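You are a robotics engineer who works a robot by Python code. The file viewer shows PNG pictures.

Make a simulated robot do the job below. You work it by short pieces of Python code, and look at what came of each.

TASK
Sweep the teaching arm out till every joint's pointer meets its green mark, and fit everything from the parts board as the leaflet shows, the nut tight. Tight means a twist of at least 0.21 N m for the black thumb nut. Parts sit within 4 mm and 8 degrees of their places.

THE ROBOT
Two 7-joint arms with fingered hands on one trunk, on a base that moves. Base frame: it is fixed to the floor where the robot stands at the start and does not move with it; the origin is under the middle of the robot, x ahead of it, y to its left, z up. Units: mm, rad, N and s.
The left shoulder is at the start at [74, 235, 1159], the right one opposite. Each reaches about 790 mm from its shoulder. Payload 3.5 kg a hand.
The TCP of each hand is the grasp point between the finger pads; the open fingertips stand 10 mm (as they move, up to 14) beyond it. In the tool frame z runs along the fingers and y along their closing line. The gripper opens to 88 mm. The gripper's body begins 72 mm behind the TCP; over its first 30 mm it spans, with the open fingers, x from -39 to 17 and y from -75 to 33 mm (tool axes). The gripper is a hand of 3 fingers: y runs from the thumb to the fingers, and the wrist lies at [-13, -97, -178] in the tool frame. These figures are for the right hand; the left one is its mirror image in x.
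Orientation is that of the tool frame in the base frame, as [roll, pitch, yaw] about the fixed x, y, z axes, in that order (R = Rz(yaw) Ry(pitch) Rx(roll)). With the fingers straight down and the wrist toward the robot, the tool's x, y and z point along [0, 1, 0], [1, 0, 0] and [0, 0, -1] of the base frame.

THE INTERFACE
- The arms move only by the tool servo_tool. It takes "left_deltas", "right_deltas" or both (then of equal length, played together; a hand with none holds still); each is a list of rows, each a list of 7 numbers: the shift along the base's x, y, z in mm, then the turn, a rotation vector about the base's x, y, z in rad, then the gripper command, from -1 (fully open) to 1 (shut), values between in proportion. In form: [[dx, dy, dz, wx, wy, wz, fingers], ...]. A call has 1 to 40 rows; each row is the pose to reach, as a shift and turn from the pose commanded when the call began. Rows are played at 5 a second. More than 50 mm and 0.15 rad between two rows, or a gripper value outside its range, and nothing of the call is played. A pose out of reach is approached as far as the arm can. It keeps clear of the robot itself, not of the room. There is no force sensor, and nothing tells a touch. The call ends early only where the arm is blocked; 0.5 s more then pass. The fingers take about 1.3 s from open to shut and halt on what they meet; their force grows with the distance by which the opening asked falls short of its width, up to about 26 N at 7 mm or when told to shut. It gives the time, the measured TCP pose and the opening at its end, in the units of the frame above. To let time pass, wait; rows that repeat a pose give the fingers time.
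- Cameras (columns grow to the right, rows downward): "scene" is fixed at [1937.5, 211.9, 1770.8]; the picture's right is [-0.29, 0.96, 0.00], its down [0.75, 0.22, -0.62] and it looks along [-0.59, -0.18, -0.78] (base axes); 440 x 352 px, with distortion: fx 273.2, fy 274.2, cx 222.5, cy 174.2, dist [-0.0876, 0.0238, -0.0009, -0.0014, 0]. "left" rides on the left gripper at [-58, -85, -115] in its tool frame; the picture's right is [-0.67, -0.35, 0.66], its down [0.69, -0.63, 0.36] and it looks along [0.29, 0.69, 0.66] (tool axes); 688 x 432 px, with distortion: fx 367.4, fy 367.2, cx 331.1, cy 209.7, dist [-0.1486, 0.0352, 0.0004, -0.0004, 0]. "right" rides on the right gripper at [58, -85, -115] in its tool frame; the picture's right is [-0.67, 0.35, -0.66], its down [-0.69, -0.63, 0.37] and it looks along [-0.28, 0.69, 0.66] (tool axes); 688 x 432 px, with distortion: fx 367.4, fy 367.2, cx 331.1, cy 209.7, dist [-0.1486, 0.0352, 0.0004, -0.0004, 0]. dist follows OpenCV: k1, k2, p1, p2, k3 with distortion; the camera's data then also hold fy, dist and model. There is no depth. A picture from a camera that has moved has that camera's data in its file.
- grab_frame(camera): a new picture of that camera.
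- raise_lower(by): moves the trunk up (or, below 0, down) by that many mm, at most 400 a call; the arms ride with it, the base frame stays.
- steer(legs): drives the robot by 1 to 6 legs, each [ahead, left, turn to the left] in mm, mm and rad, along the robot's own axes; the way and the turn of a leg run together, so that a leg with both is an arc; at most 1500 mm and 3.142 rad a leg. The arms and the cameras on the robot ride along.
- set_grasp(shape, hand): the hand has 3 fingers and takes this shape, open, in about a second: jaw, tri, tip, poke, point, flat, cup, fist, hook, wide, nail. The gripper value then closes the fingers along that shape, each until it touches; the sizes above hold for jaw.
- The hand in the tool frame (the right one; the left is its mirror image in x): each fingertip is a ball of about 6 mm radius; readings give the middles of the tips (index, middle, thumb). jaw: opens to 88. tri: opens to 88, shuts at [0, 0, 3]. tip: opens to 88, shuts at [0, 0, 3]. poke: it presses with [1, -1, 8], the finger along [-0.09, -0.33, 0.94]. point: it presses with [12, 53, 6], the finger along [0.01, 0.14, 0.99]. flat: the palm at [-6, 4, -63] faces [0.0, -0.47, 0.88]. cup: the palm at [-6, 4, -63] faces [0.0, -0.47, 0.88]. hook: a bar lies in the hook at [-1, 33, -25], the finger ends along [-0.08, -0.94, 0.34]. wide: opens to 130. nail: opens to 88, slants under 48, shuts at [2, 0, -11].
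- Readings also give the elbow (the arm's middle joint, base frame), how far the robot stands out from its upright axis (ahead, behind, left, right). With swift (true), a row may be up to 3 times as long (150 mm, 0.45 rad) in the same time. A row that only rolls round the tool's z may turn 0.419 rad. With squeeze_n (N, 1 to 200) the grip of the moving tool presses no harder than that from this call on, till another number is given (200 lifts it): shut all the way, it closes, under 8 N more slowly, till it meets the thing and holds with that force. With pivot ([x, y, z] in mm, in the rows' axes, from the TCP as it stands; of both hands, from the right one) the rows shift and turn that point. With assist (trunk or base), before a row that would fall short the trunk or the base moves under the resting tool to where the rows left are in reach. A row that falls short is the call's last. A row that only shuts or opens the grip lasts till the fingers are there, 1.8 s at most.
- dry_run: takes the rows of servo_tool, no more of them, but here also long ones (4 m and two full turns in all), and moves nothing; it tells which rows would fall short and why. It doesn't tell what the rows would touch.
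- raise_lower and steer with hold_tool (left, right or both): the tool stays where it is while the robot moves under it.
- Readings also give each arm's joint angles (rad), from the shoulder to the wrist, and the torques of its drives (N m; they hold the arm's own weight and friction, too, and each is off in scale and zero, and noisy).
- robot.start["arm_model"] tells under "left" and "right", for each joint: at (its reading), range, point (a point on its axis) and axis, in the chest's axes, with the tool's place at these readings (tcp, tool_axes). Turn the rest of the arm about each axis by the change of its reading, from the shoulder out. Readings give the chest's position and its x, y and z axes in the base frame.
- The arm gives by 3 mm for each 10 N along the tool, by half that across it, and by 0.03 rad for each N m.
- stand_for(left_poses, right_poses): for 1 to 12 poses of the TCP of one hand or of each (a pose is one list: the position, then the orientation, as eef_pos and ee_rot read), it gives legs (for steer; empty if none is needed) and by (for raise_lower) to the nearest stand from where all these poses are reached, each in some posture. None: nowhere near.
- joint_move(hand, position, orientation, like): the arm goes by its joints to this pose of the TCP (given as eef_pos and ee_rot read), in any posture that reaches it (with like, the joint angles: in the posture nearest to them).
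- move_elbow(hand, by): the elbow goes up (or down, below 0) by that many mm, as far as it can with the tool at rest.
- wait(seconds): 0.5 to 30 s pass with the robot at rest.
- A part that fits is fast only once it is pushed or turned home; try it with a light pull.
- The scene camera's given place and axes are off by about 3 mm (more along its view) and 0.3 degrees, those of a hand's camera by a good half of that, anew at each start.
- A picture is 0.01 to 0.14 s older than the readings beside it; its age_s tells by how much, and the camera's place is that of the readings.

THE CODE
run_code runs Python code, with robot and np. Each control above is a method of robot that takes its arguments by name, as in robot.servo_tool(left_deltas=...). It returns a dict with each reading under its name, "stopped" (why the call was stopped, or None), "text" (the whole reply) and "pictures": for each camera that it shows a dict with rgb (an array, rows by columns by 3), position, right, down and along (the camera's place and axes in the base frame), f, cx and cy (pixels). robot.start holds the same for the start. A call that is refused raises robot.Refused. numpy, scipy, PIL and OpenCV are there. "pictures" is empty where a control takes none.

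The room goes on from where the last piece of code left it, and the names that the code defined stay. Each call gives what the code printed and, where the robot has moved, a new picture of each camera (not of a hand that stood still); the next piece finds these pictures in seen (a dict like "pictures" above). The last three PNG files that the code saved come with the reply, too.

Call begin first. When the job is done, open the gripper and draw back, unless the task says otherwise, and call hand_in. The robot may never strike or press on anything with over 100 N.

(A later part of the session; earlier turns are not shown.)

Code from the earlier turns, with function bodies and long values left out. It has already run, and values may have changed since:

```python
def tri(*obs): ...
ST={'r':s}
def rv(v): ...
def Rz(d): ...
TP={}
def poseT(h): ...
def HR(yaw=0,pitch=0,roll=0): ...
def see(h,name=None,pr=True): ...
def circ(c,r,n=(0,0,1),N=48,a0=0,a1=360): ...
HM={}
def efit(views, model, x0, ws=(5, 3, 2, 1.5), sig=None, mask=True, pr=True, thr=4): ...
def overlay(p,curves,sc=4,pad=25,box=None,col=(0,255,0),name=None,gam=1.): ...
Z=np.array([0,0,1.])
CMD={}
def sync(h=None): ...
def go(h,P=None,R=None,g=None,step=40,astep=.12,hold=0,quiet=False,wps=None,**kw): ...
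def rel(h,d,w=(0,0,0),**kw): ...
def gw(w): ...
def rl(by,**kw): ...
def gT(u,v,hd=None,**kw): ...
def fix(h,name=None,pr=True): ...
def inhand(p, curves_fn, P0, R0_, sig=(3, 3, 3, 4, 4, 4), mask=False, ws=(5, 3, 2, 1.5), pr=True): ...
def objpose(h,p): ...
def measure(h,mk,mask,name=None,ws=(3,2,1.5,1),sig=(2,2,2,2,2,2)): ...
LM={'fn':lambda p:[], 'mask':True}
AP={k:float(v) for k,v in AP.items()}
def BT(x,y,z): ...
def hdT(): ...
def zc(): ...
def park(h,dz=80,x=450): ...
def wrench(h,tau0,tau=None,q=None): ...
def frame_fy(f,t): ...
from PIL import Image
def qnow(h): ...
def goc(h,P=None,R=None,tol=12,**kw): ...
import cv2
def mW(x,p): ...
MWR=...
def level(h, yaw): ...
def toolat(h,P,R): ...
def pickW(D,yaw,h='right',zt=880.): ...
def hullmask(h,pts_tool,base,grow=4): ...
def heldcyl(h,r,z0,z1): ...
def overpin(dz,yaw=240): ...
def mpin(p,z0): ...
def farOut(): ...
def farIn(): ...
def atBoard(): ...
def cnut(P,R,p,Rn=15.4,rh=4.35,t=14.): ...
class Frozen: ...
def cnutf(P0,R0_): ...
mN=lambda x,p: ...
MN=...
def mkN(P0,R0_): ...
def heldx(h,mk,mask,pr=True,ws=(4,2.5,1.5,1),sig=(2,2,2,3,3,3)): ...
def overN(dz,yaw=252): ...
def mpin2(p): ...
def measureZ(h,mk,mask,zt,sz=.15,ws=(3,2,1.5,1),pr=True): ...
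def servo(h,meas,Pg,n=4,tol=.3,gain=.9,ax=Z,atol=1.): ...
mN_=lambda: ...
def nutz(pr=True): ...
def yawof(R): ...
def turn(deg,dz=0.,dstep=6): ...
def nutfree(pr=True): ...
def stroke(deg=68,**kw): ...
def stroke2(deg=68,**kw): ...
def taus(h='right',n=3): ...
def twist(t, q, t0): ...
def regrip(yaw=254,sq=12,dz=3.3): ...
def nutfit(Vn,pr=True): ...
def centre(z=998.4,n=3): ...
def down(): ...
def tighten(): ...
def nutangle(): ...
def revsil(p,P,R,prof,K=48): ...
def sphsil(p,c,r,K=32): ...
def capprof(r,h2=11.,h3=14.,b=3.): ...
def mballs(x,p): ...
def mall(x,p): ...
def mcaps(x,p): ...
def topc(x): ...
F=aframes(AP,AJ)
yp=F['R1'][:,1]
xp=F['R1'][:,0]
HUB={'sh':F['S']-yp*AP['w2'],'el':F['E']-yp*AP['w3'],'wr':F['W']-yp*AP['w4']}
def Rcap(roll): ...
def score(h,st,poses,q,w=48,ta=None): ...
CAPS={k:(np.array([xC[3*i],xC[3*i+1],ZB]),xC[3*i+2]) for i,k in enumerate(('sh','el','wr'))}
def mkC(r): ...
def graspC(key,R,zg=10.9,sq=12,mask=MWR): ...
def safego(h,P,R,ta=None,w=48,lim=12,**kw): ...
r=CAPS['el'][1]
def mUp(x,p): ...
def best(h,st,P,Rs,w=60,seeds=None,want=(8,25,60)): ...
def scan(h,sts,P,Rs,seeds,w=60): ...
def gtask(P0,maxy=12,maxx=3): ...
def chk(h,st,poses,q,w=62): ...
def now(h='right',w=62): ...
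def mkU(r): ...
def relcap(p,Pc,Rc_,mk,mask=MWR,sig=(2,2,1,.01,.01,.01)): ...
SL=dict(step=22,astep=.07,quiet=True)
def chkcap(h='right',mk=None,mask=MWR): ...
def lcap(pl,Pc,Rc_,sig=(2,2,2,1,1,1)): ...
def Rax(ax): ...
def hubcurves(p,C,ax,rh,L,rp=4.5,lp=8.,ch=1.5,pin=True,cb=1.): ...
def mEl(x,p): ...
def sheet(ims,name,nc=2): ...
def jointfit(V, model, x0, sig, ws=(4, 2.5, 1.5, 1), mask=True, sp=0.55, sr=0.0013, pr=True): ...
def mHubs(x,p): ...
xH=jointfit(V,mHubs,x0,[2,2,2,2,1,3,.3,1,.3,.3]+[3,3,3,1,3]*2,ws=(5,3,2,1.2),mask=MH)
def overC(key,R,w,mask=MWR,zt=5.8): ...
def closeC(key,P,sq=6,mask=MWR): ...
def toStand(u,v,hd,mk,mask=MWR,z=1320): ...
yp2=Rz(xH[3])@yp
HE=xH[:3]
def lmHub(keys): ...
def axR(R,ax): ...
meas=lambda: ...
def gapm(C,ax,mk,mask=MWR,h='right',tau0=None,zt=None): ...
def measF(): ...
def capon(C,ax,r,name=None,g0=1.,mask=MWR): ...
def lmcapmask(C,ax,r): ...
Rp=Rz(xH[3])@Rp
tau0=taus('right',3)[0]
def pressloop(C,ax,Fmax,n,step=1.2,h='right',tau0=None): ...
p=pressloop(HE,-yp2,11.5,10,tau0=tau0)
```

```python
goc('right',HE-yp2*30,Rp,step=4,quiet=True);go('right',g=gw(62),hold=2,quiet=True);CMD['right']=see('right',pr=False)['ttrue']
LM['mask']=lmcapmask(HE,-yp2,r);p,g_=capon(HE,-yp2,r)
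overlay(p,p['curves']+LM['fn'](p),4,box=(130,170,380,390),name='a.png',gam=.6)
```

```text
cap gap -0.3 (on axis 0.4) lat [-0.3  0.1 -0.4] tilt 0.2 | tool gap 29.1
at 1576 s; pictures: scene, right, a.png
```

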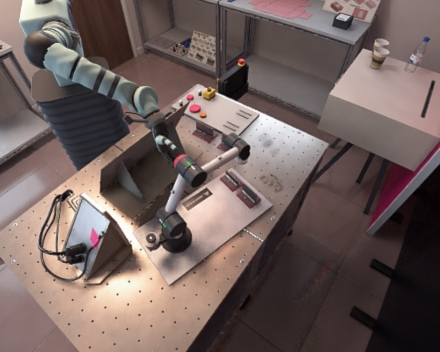

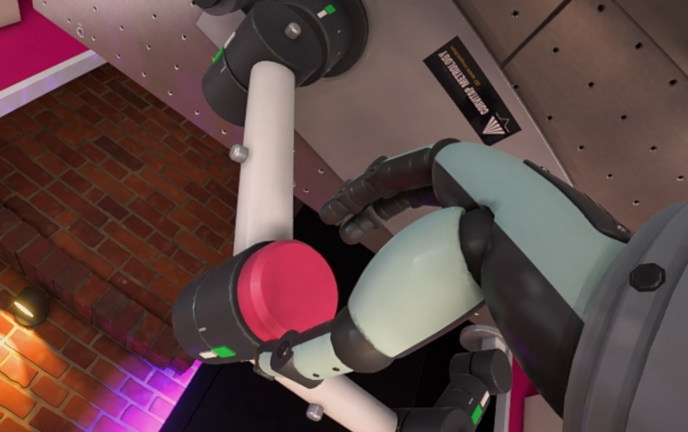

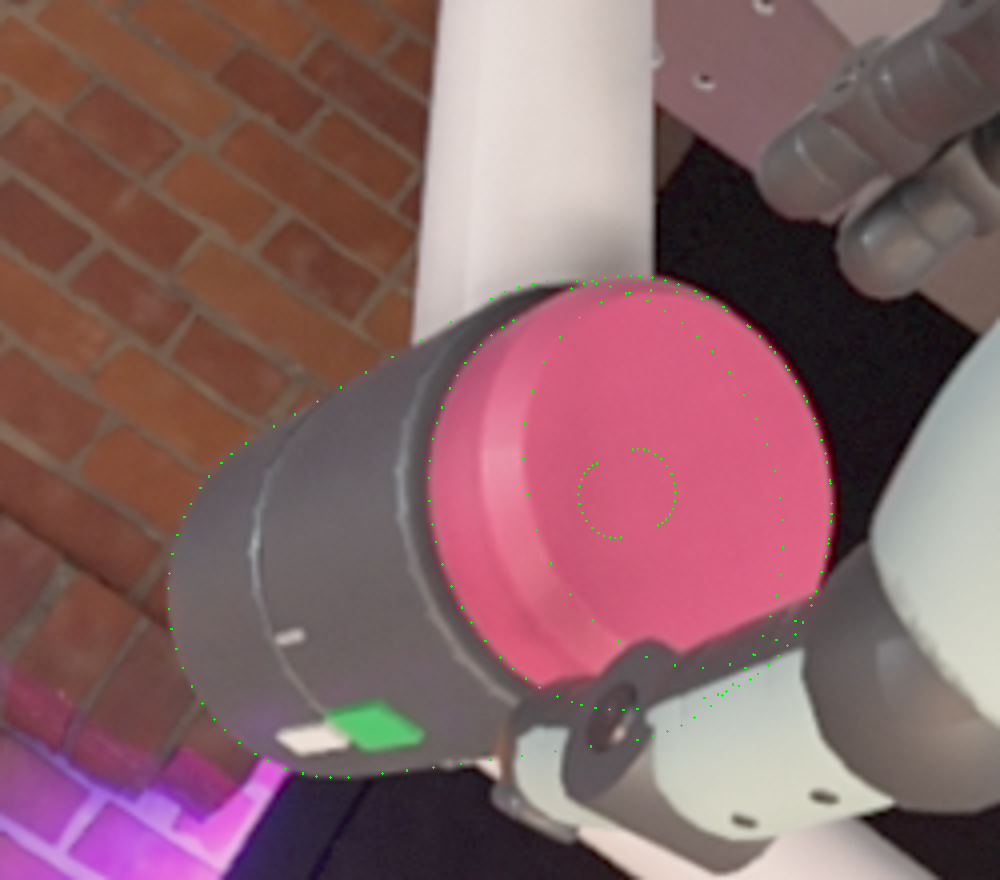

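```python
def pulltest(C,ax,R,r,tg=11.,sq=5,Fmax=2.8,n=4,w=None):
    w=w or 2*r+13
    goc('right',C+ax*(tg+6),R,step=6,quiet=True,g=gw(w));fix('right',pr=False);goc('right',C+ax*tg,R,step=3,hold=1,quiet=True)
    tau0=taus('right',2)[0];go('right',g=1,squeeze_n=sq,hold=2,quiet=True);LM['mask']=lmcapmask(C,ax,r);capon(C,ax,r);print('  F',wrench('right',tau0,taus('right',2)[0])[0]@ax,ST['r']['right_grip_width'])
    for i in range(n):
        rel('right',ax*1.2,step=1,hold=1,quiet=True);Fv=wrench('right',tau0,taus('right',2)[0])[0];p,g=capon(C,ax,r);print('  pull %.1f'%(Fv@ax))
        if Fv@ax>Fmax or g>2: break
    return p
p=pulltest(HE,-yp2,Rp,r)
```

```text
cap gap 0.2 (on axis 0.5) lat [-0.1  0.  -0.2] tilt 0.4 | tool gap 13.6
  F -1.5085480489987444 43.4
cap gap 0.2 (on axis 0.5) lat [-0.2  0.  -0.2] tilt 0.3 | tool gap 14.6
  pull 0.4
cap gap 0.2 (on axis 0.6) lat [-0.2  0.  -0.3] tilt 0.3 | tool gap 15.6
  pull -0.7
cap gap -0.1 (on axis 0.3) lat [-0.3  0.1 -0.2] tilt 0.6 | tool gap 16.8
  pull -4.4
cap gap 0.0 (on axis 0.5) lat [-0.2  0.1 -0.2] tilt 0.8 | tool gap 17.5
  pull -3.1
at 1589 s; pictures: scene, right
```

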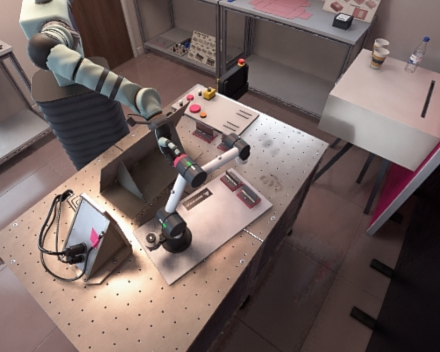

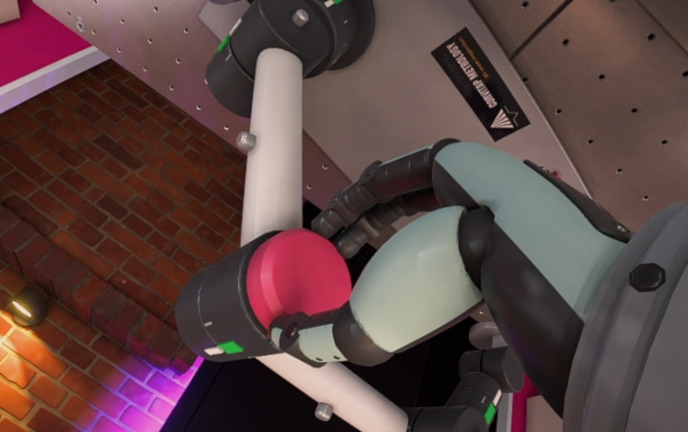

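```python
def reach(P,n=3,tol=.5,h='right'):
    for i in range(n+1):
        p=see(h,pr=False);e=P-p['ttrue'][0]
        if np.abs(e).max()<tol or i==n: break
        rel(h,e,step=3,hold=1,quiet=True)
    print('  reach err',-e);return p
def pulltest(C,ax,R,r,tg=10.,sq=6,Fmax=2.8,n=4,w=None):
    w=w or 2*r+15
    go('right',g=gw(w),hold=1,quiet=True);fix('right',pr=False);goc('right',C+ax*(tg+3),R,step=4,quiet=True);LM['mask']=lmcapmask(C,ax,r);reach(C+ax*tg)
    go('right',g=1,squeeze_n=sq,hold=2,quiet=True);LM['mask']=lmcapmask(C,ax,r);capon(C,ax,r);tau0=taus('right',3)[0];print('  w',ST['r']['right_grip_width'])
    for i in range(n):
        rel('right',ax*1.2,step=1,hold=1,quiet=True);Fv=wrench('right',tau0,taus('right',2)[0])[0];p,g=capon(C,ax,r);print('  pull %.1f'%(Fv@ax))
        if Fv@ax>Fmax or g>2: break
    return p
p=pulltest(HE,-yp2,Rp,r)
```

```text
reach err [-0.81  0.79  0.42]
cap gap -0.5 (on axis 0.1) lat [-0.5  0.1 -0.4] tilt 0.1 | tool gap 8.7
  w 43.2
cap gap -0.4 (on axis 0.1) lat [-0.4  0.1 -0.3] tilt 0.3 | tool gap 9.3
  pull 2.7
cap gap -0.5 (on axis 0.1) lat [-0.4  0.1 -0.4] tilt 0.2 | tool gap 9.5
  pull 3.4
at 1600 s; pictures: scene, right
```

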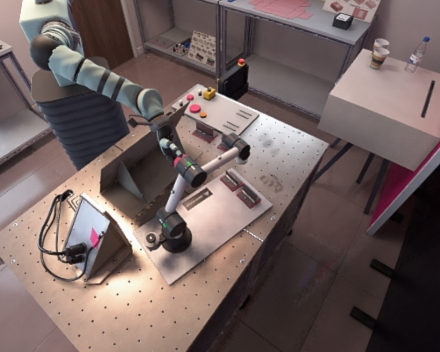

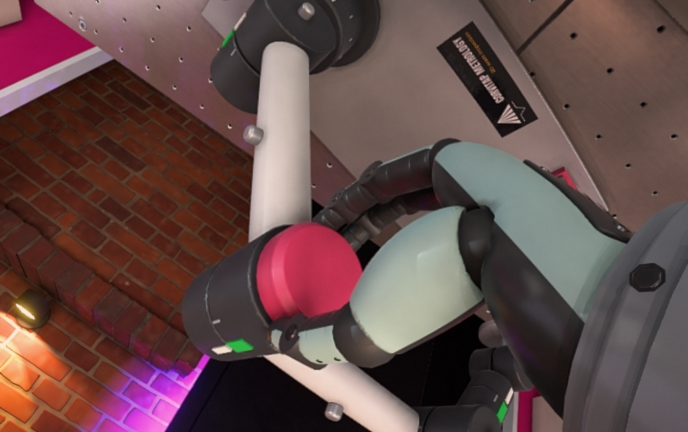

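```python
rel('right',-yp2*1.2,step=1,hold=1,quiet=True);p,g=capon(HE,-yp2,r)
go('right',g=gw(64),hold=1,quiet=True);rel('right',-yp2*50,step=10,quiet=True);LM['mask']=lmcapmask(HE,-yp2,r);p,g=capon(HE,-yp2,r)
LM['fn']=lambda p:[];HW=HUB['wr']+[-1,-2,-1]
Rw=Rcap(-25)
safego('right',HW-yp*85-xp*10+Z*10,Rw,w=64,quiet=True);p=fix('right','h4');Image.fromarray(p['rgb']).save('a.png')
safego('right',HW-yp*50-xp*45+Z*0,Rw,w=64,quiet=True);p=fix('right','h5');Image.fromarray(p['rgb']).save('b.png')
safego('right',HW-yp*50+xp*10+Z*40,rv(Z*np.radians(12))@Rcap(-25),w=64,quiet=True);p=fix('right','h6')
```

```text
cap gap 0.2 (on axis 0.5) lat [-0.2  0.  -0.2] tilt 0.4 | tool gap 10.5
cap gap -0.3 (on axis 0.5) lat [-0.5  0.1 -0.3] tilt 1.0 | tool gap 62.0
path [  0.    55.68  78.86  59.76 113.94   0.53]
loc n 10 0 tcp [ 470.07  508.54 1192.84] d [-1.11 -0.7  -0.15] [-0.06  0.09 -0.04]
path [  0.    74.43  79.79  40.67 103.96   0.95]
loc n 8 0 tcp [ 441.68  546.71 1184.62] d [-1.35 -0.55 -0.49] [-0.04  0.11 -0.07]
path [ 0.   87.69 86.16 33.29 96.57  0.87]
loc n 7 0 tcp [ 496.25  538.01 1218.77] d [-0.68 -0.99  0.41] [-0.12  0.07  0.  ]
at 1608 s; pictures: scene, right, a.png, b.png
```

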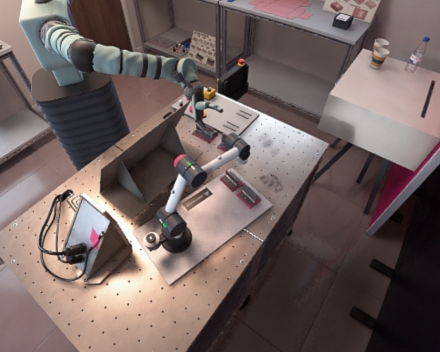

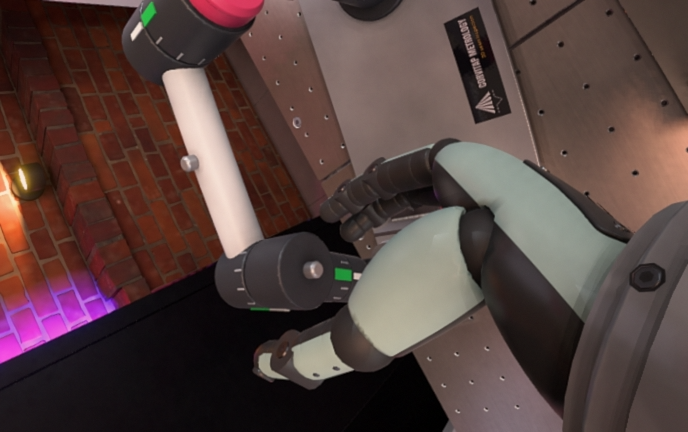

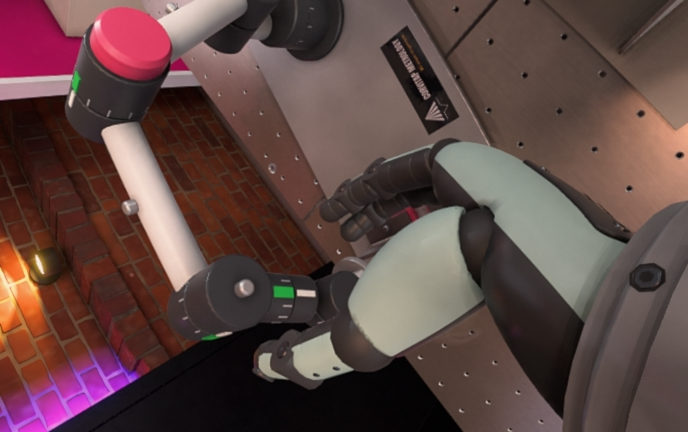

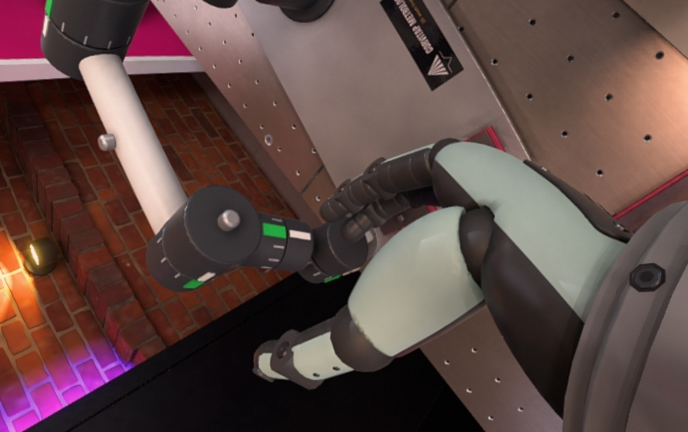

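```python
V=[TP[k] for k in('h4','h5','h6')]
def pincurves(p,C,ax,rp,lp,ch,base=-1.): return [revsil(p,C,Rax(ax),[(rp,base),(rp,lp-ch),(rp-ch,lp)],32)]
print(tri((V[0],(128,206)),(V[2],(187,162))))
FP0=F['E']+F['R3'][:,2]*AP['L2']/2+yp*AP['yf'];print(FP0,FP0+Z*13.5)
def mW2(x,p):
    ax=-Rz(x[3])@yp;o=hubcurves(p,x[:3],ax,x[4],x[5],rp=4.6,lp=7.92,ch=1.38,cb=x[6])
    o+=[revsil(p,x[7:10]+ax*x[10],Rax(ax),capprof(CAPS['el'][1],11,14.95,3),48)]+hubcurves(p,x[7:10],ax,xH[4],xH[5],pin=False,cb=xH[9])
    o+=pincurves(p,x[11:14],Z,x[14],x[15],x[16],base=0)
    return o
x0=np.r_[HW,.3,23,68,1.2,HE,0,FP0+Z*13.5+[-1,-1,-1],4.6,8,1.4]
MO=cv2.dilate(HM['right'],np.ones((3,3),np.uint8))
xW=jointfit(V,mW2,x0,[3,3,3,1,1,3,.3,.7,.7,.7,.5,3,3,3,.5,1,.3],ws=(6,4,2.5,1.2),mask=MWR)
sheet([overlay(p,mW2(xW,p)[:4],5,pad=8,gam=.6) for p in V]+[overlay(V[1],mW2(xW,V[1])[4:5],5,pad=12,gam=.6)],'a.png')
sheet([overlay(p,mW2(xW,p)[-1:],10,pad=10,gam=.6) for p in V],'b.png',3)
```

```text
(array([ 593.25,  620.28, 1198.16]), array([0.39, 0.39]))
[ 594.49  621.63 1182.86] [ 594.49  621.63 1196.36]
jfit [ 497.3   586.6  1179.13    0.19   22.86   69.3     1.3   660.27  541.79 1181.85    0.38  591.36  618.05 1194.08    4.62    8.57    1.42] n 588 med 0.17 in 0.89
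[[ 0.1   0.17  0.22]
 [ 0.25 -0.2  -0.06]
 [-0.25 -0.39 -0.53]]
at 1608 s; pictures: a.png, b.png
```

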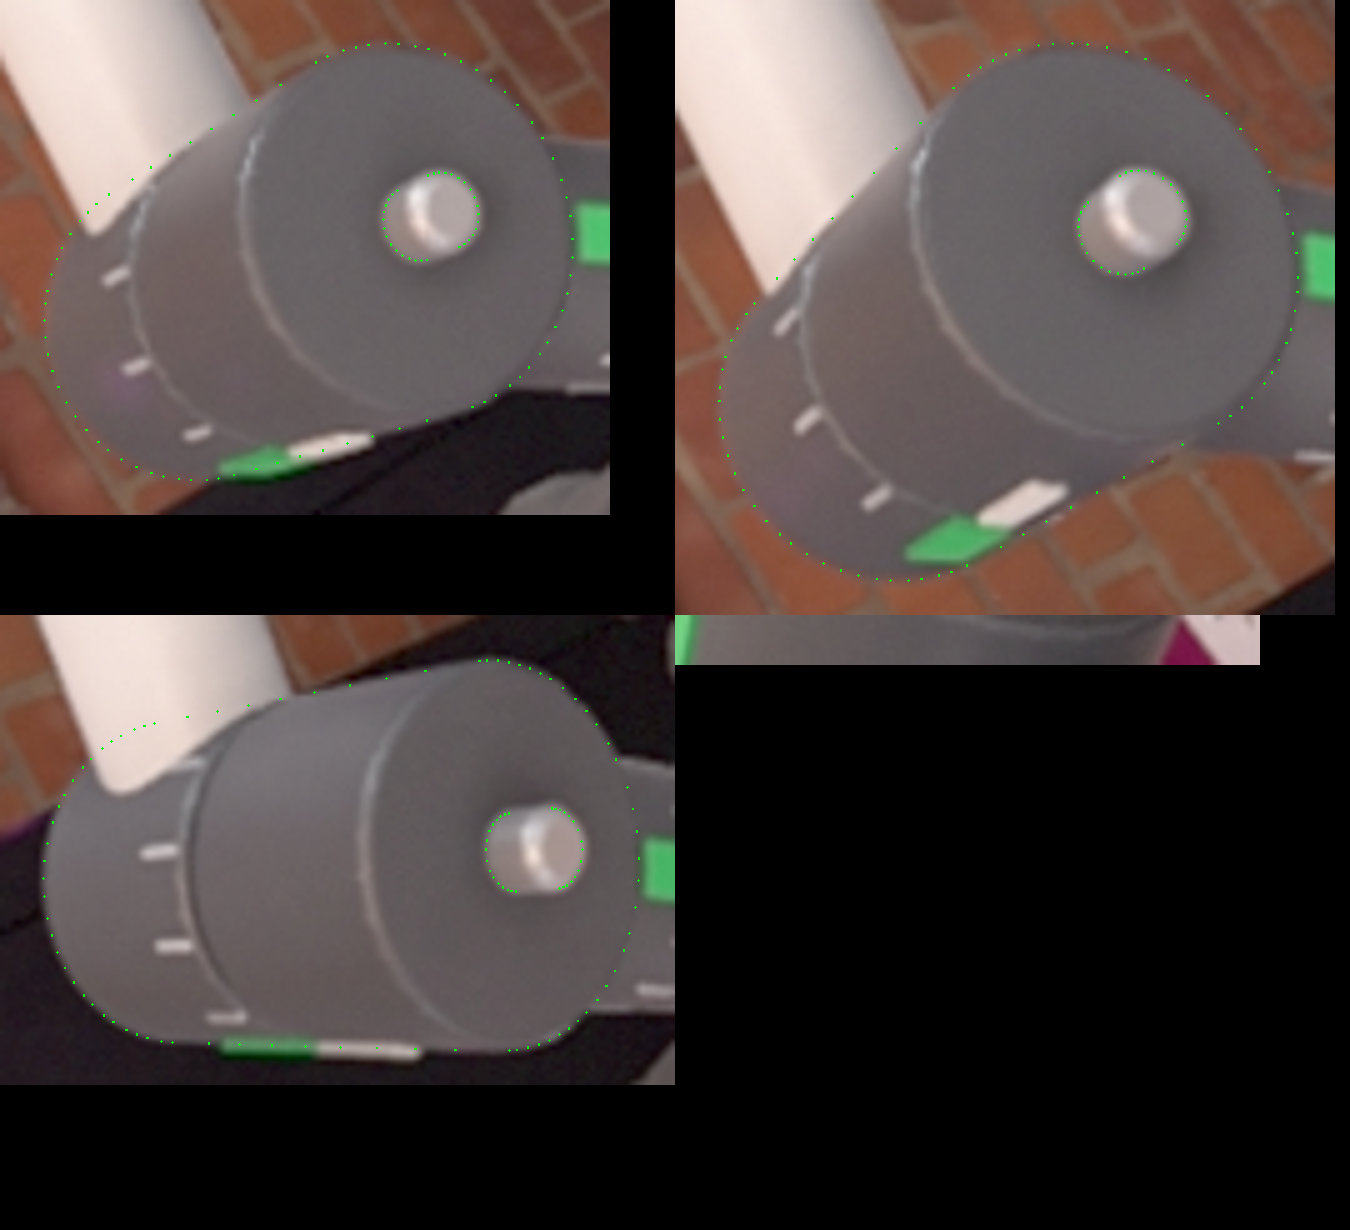

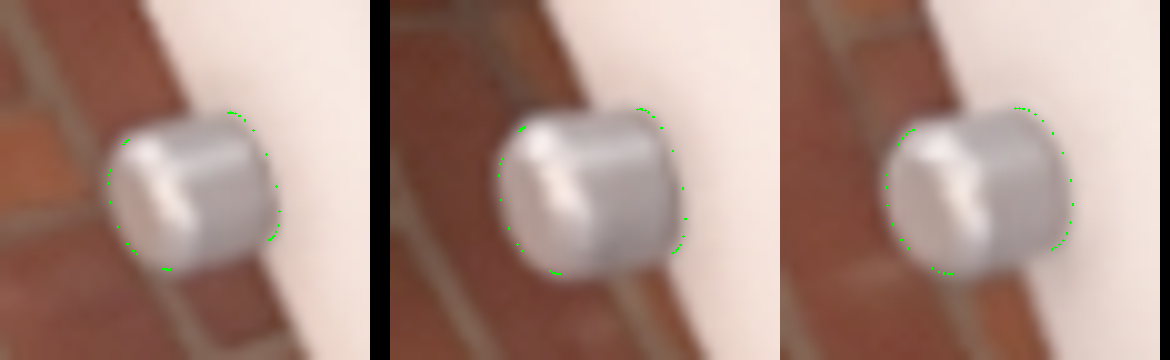

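```python
def backToBoard():
    LM['fn']=lambda p:[];LM['mask']=True
    safego('right',[500,380,1290.],frame_fy(yp*.8-Z*.6,-Z),w=64,quiet=True);safego('right',[400,200,1330.],HR(120),w=64,quiet=True);park('right')
    u,v=BT(0,0,0)[:2];gT(u,-420,hdT());gT(130,-420,90);gT(130,-335,90);rl(1230-zc());sync()
safego('right',HW-yp*110+Z*50,Rw,w=64,quiet=True);backToBoard()
safego('right',[150,100,1100.],HR(100),lim=25,quiet=True);print(qnow('right'))
r=CAPS['wr'][1]
MS=MWR|MN
Pc=overC('wr',HR(100),52,mask=MS)
```

```text
path [  0.    82.51 107.2   39.98 103.67   0.89]
path [  0.    84.43 141.83 109.98 173.06   0.6 ]
path [  0.   110.09 278.64 231.78 293.02   0.25]
r t 1617.7 [ 215.09  107.75 1402.9 ] err [-2.48  0.77 -0.1 ] [-0.3 -0.  -0. ] w 67.0 q [ 1.74  1.37 -1.01  1.86  2.17 -1.93  1.54]
base [984.7, -874.6, 2.262] None t 1619.4
  T [ 492.73 -416.41] 150.1
base [643.0, -752.2, 1.235] None t 1624.2
  T [ 129.81 -421.43] 91.3
base [676.0, -673.7, 1.212] None t 1626.2
  T [ 133.23 -336.34] 89.9
chest [ 133.6  -345.06 1228.7 ] 3.7 [-304.0, 151.0] [511.0, 251.0, 537.0, 532.0] None [-108.7   107.97 1307.8 ] [ 373.76  112.52 1310.  ]
path [  0.   194.01 304.18 463.81 489.67   0.37]
[ 1.7   0.79 -1.35  2.08  1.6  -1.71  2.07]
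loc n 4 107 tcp [138.13  80.91 992.72] d [-0.15  1.42  0.52] [-0.11 -0.07 -0.06]
loc n 1 105 tcp [136.96  80.01 927.34] d [-1.08  0.88 -0.39] [-0.11  0.07 -0.03]
fit [137.09  79.93] n 68 med 0.10 in 0.96
fit [-0.08  0.06  0.18  0.   -0.   -0.  ] n 59 med 0.08 in 0.98
cap [137.01  79.99 895.48] in tool [-2.14  1.58 14.05]  tips r [30.84 30.65 34.9 ] z [ 9.83 11.44 11.48]
 to go [ 1.85  1.88 -4.75]
fit [-0.    0.03  0.25 -0.    0.   -0.  ] n 62 med 0.07 in 0.94
cap [137.09  79.96 895.55] in tool [ 0.71 -0.17 10.18]  tips r [31.81 32.94 33.13] z [6.05 7.65 7.52]
 to go [-0.66 -0.3  -0.88]
fit [-0.15 -1.07  0.2   0.   -0.    0.  ] n 60 med 0.10 in 0.95
cap [136.94  78.86 895.5 ] in tool [ 0.47 -0.75  9.83]  tips r [33.03 33.42 32.57] z [6.2  7.43 7.05]
 to go [-0.32 -0.79 -0.53]
at 1635 s; pictures: scene, right, left
```

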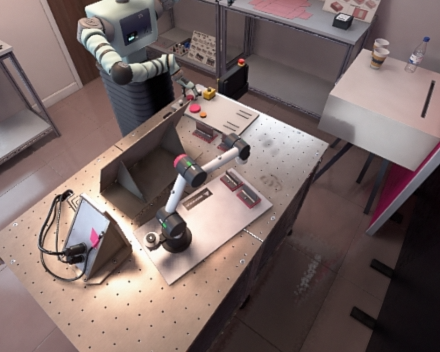

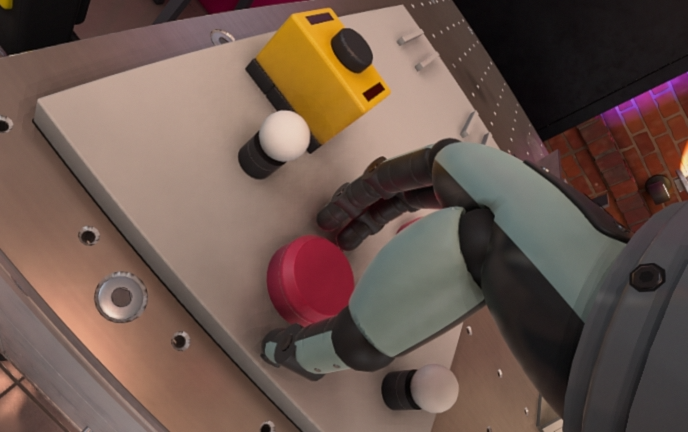

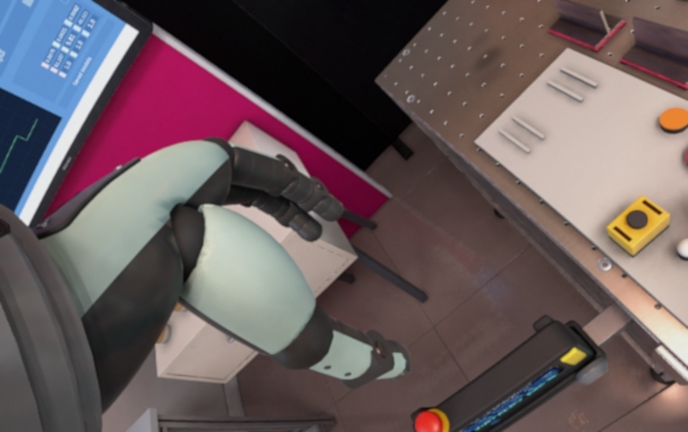

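```python
p=closeC('wr',Pc,mask=MS)
```

```text
r t 1635.7 [137.34  78.68 904.3 ] err [ 0.09 -0.97 -1.03] [-0.1  0.1  0.1] w 43.1 q [ 1.33  0.58 -1.57  1.98  1.04 -1.61  2.18]
loc n 0 87 tcp [137.2   78.05 920.83] d [-1.63  0.07  0.88] [ 0.04  0.01 -0.03]
fit [-0.24 -3.29 -0.41 -1.08  3.26  0.  ] n 58 med 0.12 in 0.93
cap [136.7   75.57 911.09] in tool [ 0.93 -2.35  9.73]  tips r [22.97 23.15 22.73] z [6.02 7.2  6.4 ]
[[7.5, 19.6, 3.5], [-7.0, 19.6, 3.2], [-0.5, -25.0, 3.2]] [-0.06  0.01 -1.  ]
at 1637 s; pictures: scene, right, a.png
```

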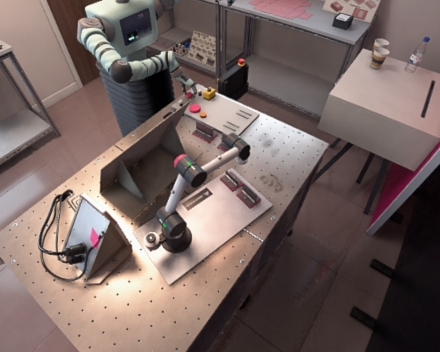

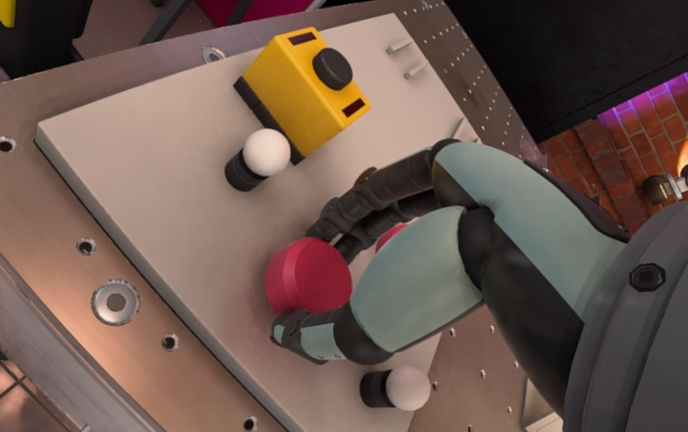

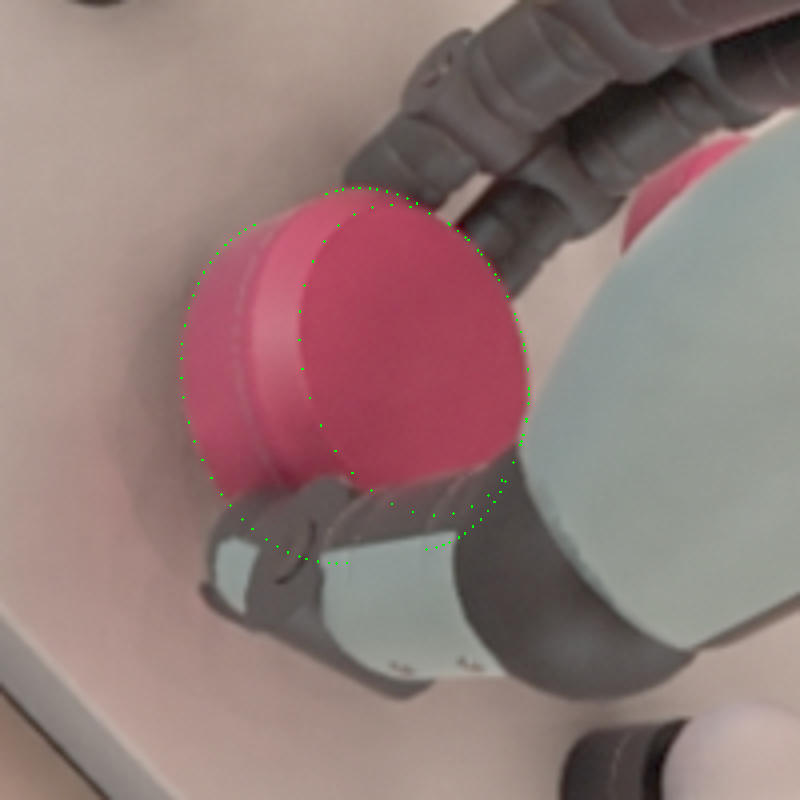

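```python
toStand(490,-325,150,mkC(r),MS)
yp3=Rz(xW[3])@yp;HW=xW[:3].copy();Rw=Rz(xW[3])@Rcap(-25)
safego('right',[400,220,1330.],HR(120),**SL)
safego('right',[460,400,1280.],frame_fy(yp*.8-Z*.6,-Z),**SL);chkcap('right',mkC(r),MS)
safego('right',HW-yp3*90+Z*5,Rw,**SL);p=chkcap('right',mkC(r),MS)
LM['fn']=lambda p:mW2(xW,p);LM['mask']=hullmask('right',heldcyl('right',r+1,0,15),MS)
p,P,Ro=measure('right',mkC(r),MS);CMD['right']=p['ttrue']
Pt,Rt=toolat('right',HW-yp3*40,axR(Rw,-yp3));safego('right',Pt,Rt,**SL)
p,P,Ro=measure('right',mkC(r),MS,'h7');CMD['right']=p['ttrue']
Pt,Rt=toolat('right',HW-yp3*16,axR(Rw,-yp3));goc('right',Pt,Rt,step=10,quiet=True,hold=1)
def measF():
    p,g_=gapm(HW,-yp3,mkC(r),MS);return (p,)+objpose('right',p)
p,P,Ro=servo('right',measF,HW-yp3*13,n=3,ax=-yp3,tol=.4)
overlay(p,p['curves']+LM['fn'](p),4,box=(170,170,420,390),name='a.png',gam=.6)
```

```text
held [ 0.9  -2.1   9.42] [-0.06  0.01 -1.  ] 31.6
chest [ 131.19 -361.45 1321.7 ] 0.7 [-396.0, 58.0] [507.0, 251.0, 532.0, 375.0] None [-110.54  108.35 1402.9 ] [ 137.93   79.11 1145.9 ]
  held [ 0.77 -1.76  9.77] [-0.05  0.01 -1.  ] 29.8
base [704.1, -786.3, 1.734] None t 1647.1
  T [ 198.98 -431.97] 119.9
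base [983.9, -872.2, 2.254] None t 1650.4
  T [ 491.14 -414.44] 149.6
base [1013.0, -788.3, 2.256] None t 1652.4
  T [ 489.02 -325.67] 149.8
  held [ 0.96 -1.89  9.27] [-0.05  0.02 -1.  ] 29.6
path [  0.   190.61 290.6  367.2  396.09   0.33]
path [  0.   110.84 258.43 191.06 257.67   0.43]
  held [ 0.52 -2.11  8.78] [-0.01  0.01 -1.  ] 31.3
path [  0.    61.67  69.84  78.52 136.12   0.75]
  held [ 1.42 -2.58  7.85] [-0.01  0.02 -1.  ] 30.1
loc n 9 224 tcp [ 473.81  504.16 1182.19] d [-0.95 -0.25 -0.02] [-0.12  0.07 -0.06]
fit [ 0.22  0.29 -0.33 -0.67  0.14 -1.24] n 56 med 0.08 in 0.96
obj [ 476.05  512.06 1184.77] [-90.49  11.05 165.11] in hand [ 1.41 -2.22  8.19]
path [ 0.   63.58 68.99 38.18 95.04  0.9 ]
loc n 10 164 tcp [ 485.38  540.01 1175.49] d [-0.88 -0.66  0.43] [-0.09  0.1  -0.  ]
fit [ 0.05  0.08 -0.26 -0.05 -0.1  -0.32] n 58 med 0.07 in 0.97
obj [ 487.54  548.02 1177.79] [-90.34  11.24 165.78] in hand [ 1.33 -1.97  8.28]
gap 17.5 lat [ 1.4 -0.3  2. ] tilt 1.4 | tool gap 25.9 | in hand [ 1.5 -2.5  8.3] w 27.9
   off [ 0.4  -4.72  2.03] tilt 1.4
gap 13.0 lat [ 1.  -0.2  0.9] tilt 0.4 | tool gap 21.3 | in hand [ 1.6 -2.8  8.2] w 27.8
   off [ 1.02 -0.27  0.95] tilt 0.4
gap 13.2 lat [-0.2  0.  -0.2] tilt 0.7 | tool gap 21.4 | in hand [ 1.2 -2.9  8.1] w 28.8
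   off [-0.2  -0.15 -0.19] tilt 0.7
at 1669 s; pictures: scene, right, left, a.png
```

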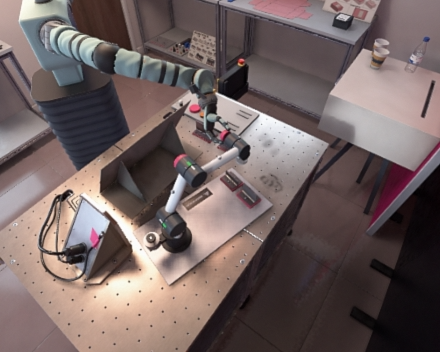

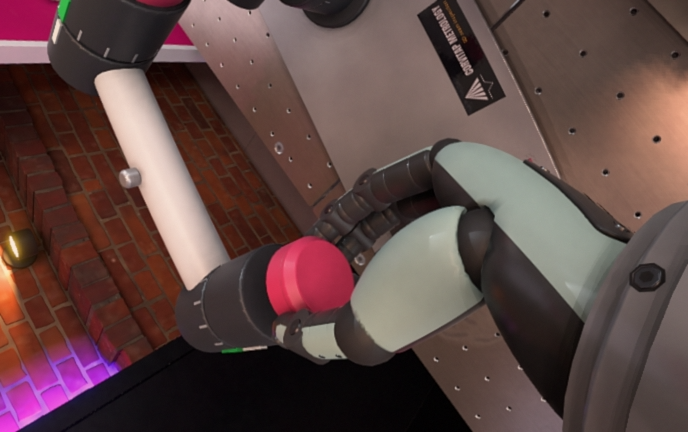

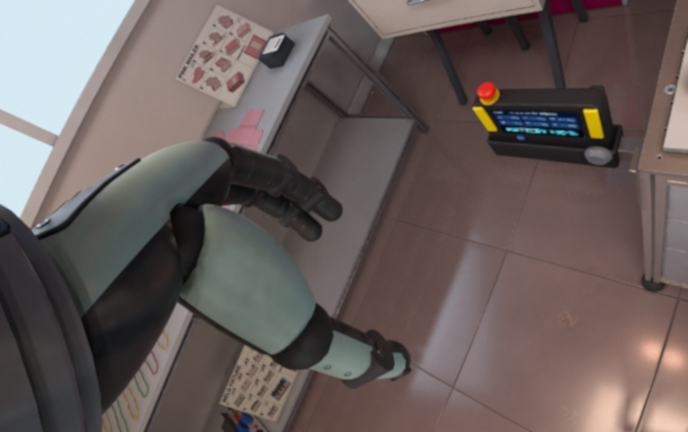

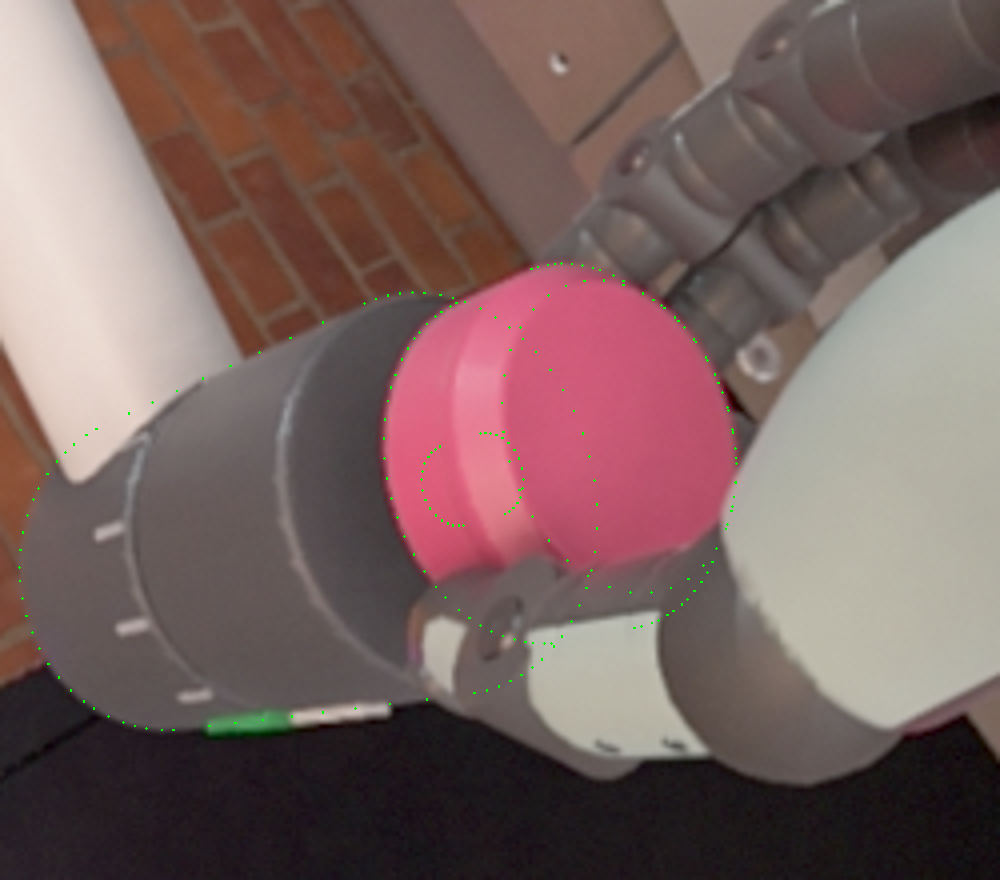

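```python
def insertC(C,ax,mk,mask,Fmax=3.5,gend=1.2,g1=9.5,n=7):
    def mf():
        p,g_=gapm(C,ax,mk,mask);return (p,)+objpose('right',p)
    p,P,Ro=servo('right',mf,C+ax*g1,n=3,ax=ax,tol=.45,atol=1.5);tau0=taus('right',3)[0]
    for i in range(n):
        d=objpose('right',p)[0]-C;lat=d-ax*(d@ax)
        rel('right',-ax*2-(lat*.7 if d@ax>7 else 0),step=1.2,hold=1,quiet=True);p,g_=gapm(C,ax,mk,mask);Fv=wrench('right',tau0,taus('right',2)[0])[0];print('    F %.1f'%(Fv@-ax),Fv.round(1))
        if Fv@-ax>Fmax or g_<gend: break
    return p
p=insertC(HW,-yp3,mkC(r),MS)
overlay(p,p['curves']+LM['fn'](p),4,box=(170,170,420,390),name='a.png',gam=.6)
```

```text
gap 13.2 lat [-0.2  0.  -0.2] tilt 0.9 | tool gap 21.4 | in hand [ 1.2 -2.9  8.1] w 28.8
   off [-1.03 -3.58 -0.16] tilt 0.9
gap 10.7 lat [-0.6  0.1 -0.4] tilt 0.9 | tool gap 18.9 | in hand [ 1.1 -2.9  8.1] w 29.3
   off [-0.9  -1.04 -0.39] tilt 0.9
gap 9.3 lat [-0.4  0.1 -0.8] tilt 0.4 | tool gap 17.5 | in hand [ 1.1 -2.8  8.2] w 29.3
   off [-0.4   0.31 -0.79] tilt 0.4
gap 9.2 lat [-0.  0.  0.] tilt 0.5 | tool gap 17.4 | in hand [ 1.2 -2.8  8.1] w 29.3
   off [0.07 0.32 0.03] tilt 0.5
gap 6.8 lat [-0.4  0.1 -0.7] tilt 0.9 | tool gap 14.9 | in hand [ 1.8 -2.4  8. ] w 30.1
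    F 0.8 [-0.1  0.9 -0.2]
gap 5.2 lat [-0.2  0.1 -0.7] tilt 1.4 | tool gap 13.3 | in hand [ 1.9 -2.4  8. ] w 30.1
    F 0.5 [-0.3  0.6 -0.3]
gap 2.5 lat [-0.3  0.1  0.1] tilt 2.0 | tool gap 10.5 | in hand [ 2.1 -2.3  7.9] w 30.4
    F 0.5 [-1.   0.7 -0. ]
gap 0.8 lat [-0.   0.  -0.7] tilt 1.1 | tool gap 8.8 | in hand [ 1.8 -2.4  8. ] w 30.5
    F 0.5 [ 0.1  0.5 -0.3]
at 1679 s; pictures: scene, right, a.png
```

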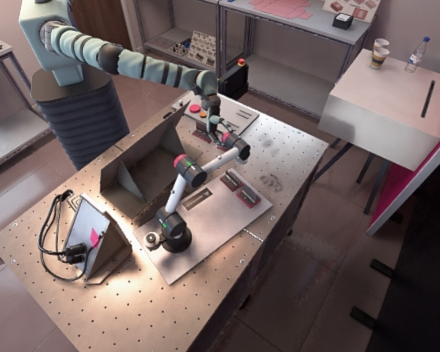

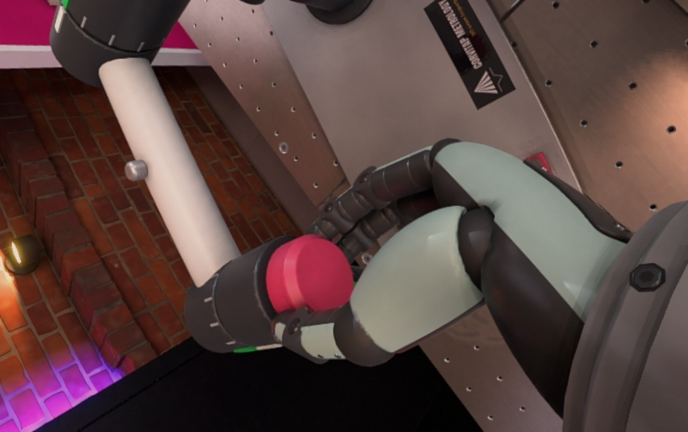

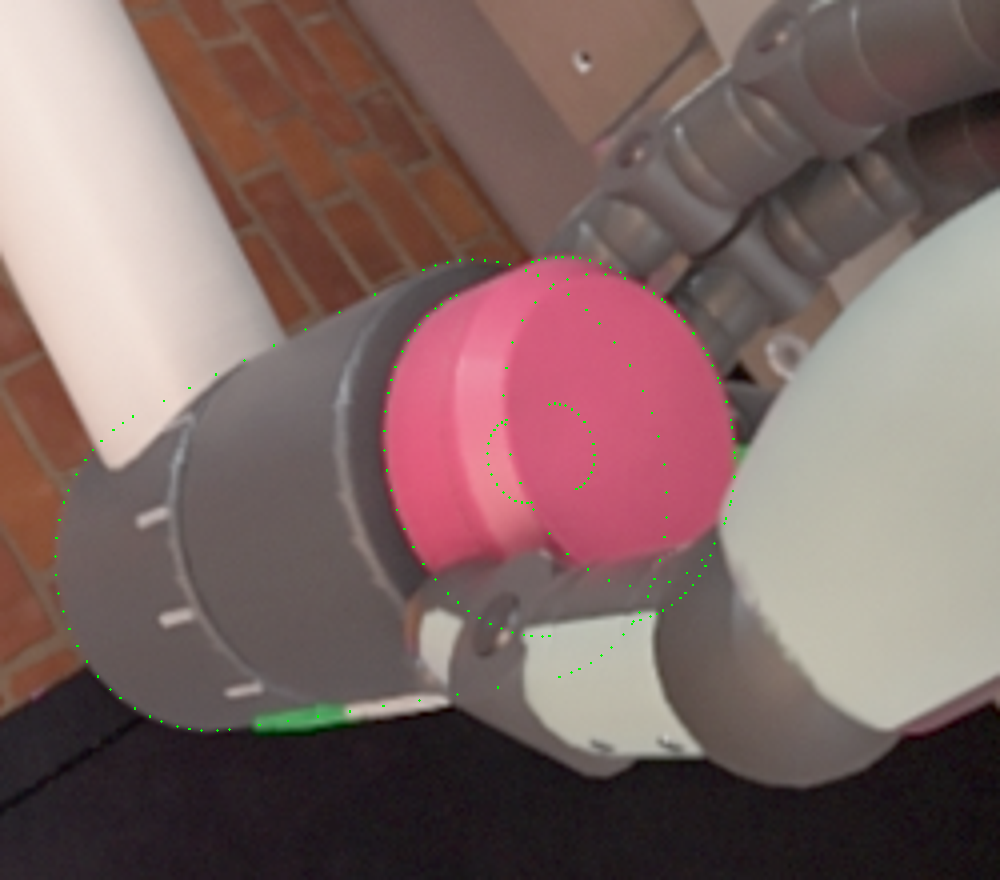

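```python
go('right',g=gw(54),hold=1,quiet=True);rel('right',-yp3*22,step=6,quiet=True);LM['mask']=lmcapmask(HW,-yp3,r);p,g_=capon(HW,-yp3,r,mask=MS)
go('right',g=gw(8),hold=2,quiet=True);reach(HW-yp3*26);tau0=taus('right',3)[0]
p=pressloop(HW,-yp3,4.6,9,step=.9,tau0=tau0)
```

```text
cap gap 0.6 (on axis 1.2) lat [ 0.1 -0.  -0.4] tilt 2.7 | tool gap 29.5
  reach err [-0.2   0.56 -0.49]
tool gap 24.8 lat [-0.4  0.1 -1.4] F 1.1 [0.  1.1 0. ] cmd 24.0 [[7.3, 10.1, 3.2], [-6.8, 10.4, 3.4], [-0.9, -10.3, 2.3]]
tool gap 24.8 lat [-0.6  0.1 -0.4] F 4.2 [-0.8  4.5 -0.1] cmd 23.1 [[7.3, 10.1, 3.2], [-6.8, 10.4, 3.4], [-0.2, -11.0, 2.2]]
tool gap 25.1 lat [-0.7  0.2 -0.2] F 3.8 [-1.   4.2  0.1] cmd 22.2 [[7.3, 10.1, 3.2], [-6.8, 10.4, 3.4], [0.3, -10.5, 3.3]]
tool gap 24.6 lat [-0.6  0.1 -0.5] F 3.2 [0.1 3.3 0.8] cmd 21.3 [[7.3, 10.1, 3.2], [-6.8, 10.4, 3.4], [0.2, -11.5, 2.6]]
tool gap 24.4 lat [-0.7  0.2  0. ] F 5.6 [0.4 5.7 0.2] cmd 20.4 [[7.3, 10.1, 3.2], [-6.8, 10.4, 3.4], [-0.6, -10.6, 2.3]]
at 1695 s; pictures: scene, right
```

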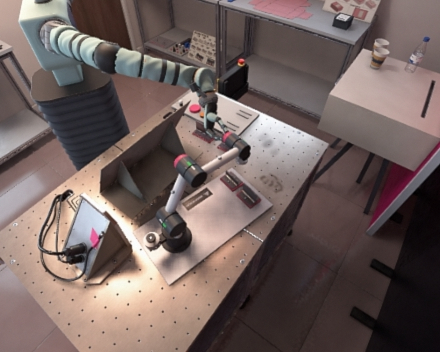

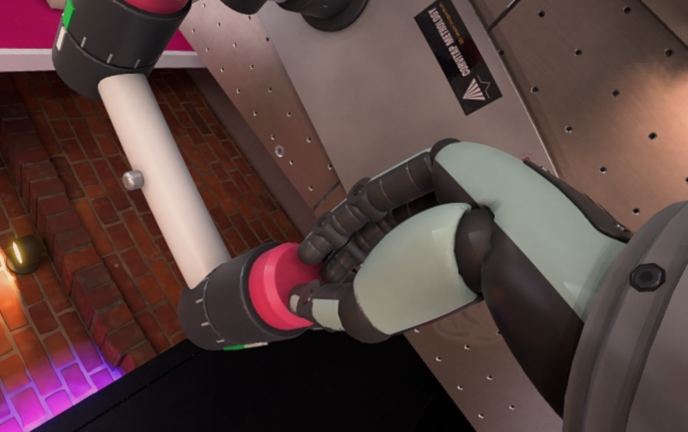

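```python
rel('right',-yp3*10,step=4,quiet=True);go('right',g=gw(54),hold=2,quiet=True)
LM['mask']=lmcapmask(HW,-yp3,r);p,g_=capon(HW,-yp3,r,mask=MS)
overlay(p,p['curves']+LM['fn'](p),4,box=(130,170,380,390),name='a.png',gam=.6)
f_=LM['fn'];LM['fn']=lambda p:[];p=see('right');LM['fn']=f_
x=efit([p],lambda x,p:[(a+yp3*x[0]*np.clip(-(a-F['S'])@xp/265,0,1)[:,None]+Z*x[1]+xp*x[2],b) for a,b in mW2(xW,p)],[0,0,0],sig=[3,1,1],mask=LM['mask'])
```

```text
cap gap -0.5 (on axis -0.2) lat [-0.1  0.  -0.1] tilt 0.3 | tool gap 31.9
loc n 9 0 tcp [ 490.64  556.05 1177.89] d [-1.78 -0.43 -1.11] [-0.1   0.02 -0.02]
fit [ 1.84 -0.19 -0.06] n 123 med 0.16 in 0.90
at 1698 s; pictures: scene, right, a.png
```

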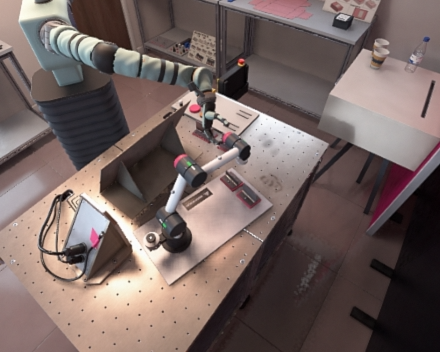

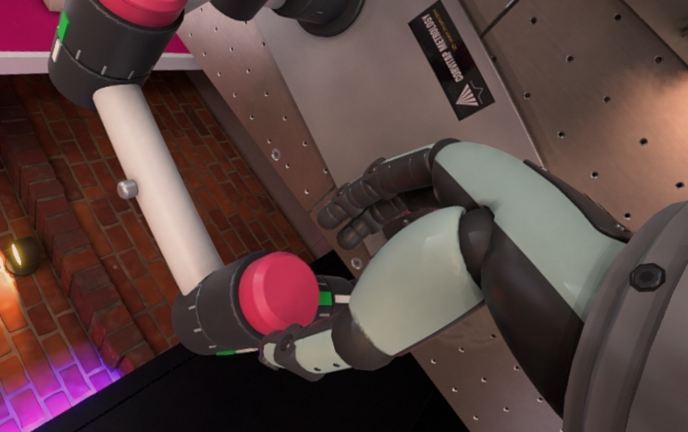

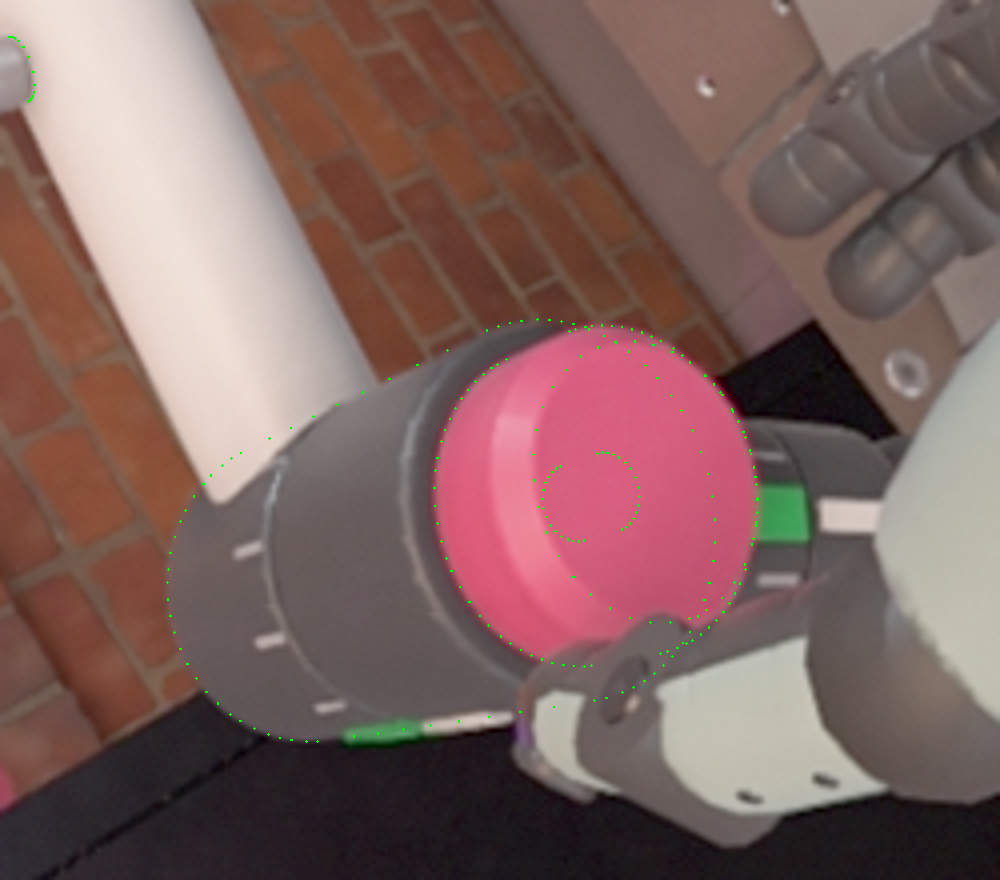

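```python
def rotJ1(x,idx,deg):
    x=x.copy();O=np.r_[F['O'][:2],0]
    for i in idx: x[i:i+3]=O+Rz(deg)@(x[i:i+3]-O)
    x[3]+=deg;return x
xW=rotJ1(xW,(0,7,11),-.39);xH=rotJ1(xH,(0,10,15),-.39);HW=xW[:3].copy();yp3=Rz(xW[3])@yp;HE=xH[:3].copy();yp2=Rz(xH[3])@yp
_capon=capon
def capon(C,ax,r,name=None,g0=.5,mask=None): return _capon(C,ax,r,name,g0,MS if r<22 else MWR)
p=pulltest(HW,-yp3,Rw,r,Fmax=2.8,n=4)
```

```text
reach err [-1.15 -1.07  0.15]
cap gap 0.5 (on axis 0.5) lat [ 0.2 -0.  -0.1] tilt 0.2 | tool gap 10.7
  w 31.1
cap gap 0.7 (on axis 0.3) lat [ 0.1 -0.   0.3] tilt 0.5 | tool gap 12.5
  pull -4.6
cap gap 0.5 (on axis 0.3) lat [ 0.1 -0.   0.1] tilt 0.2 | tool gap 12.9
  pull -1.9
cap gap 0.7 (on axis 0.4) lat [ 0.2 -0.   0.2] tilt 0.4 | tool gap 13.9
  pull 2.5
cap gap 1.2 (on axis 0.7) lat [ 0.3 -0.1  0.4] tilt 0.5 | tool gap 14.3
  pull -0.2
at 1714 s; pictures: scene, right
```

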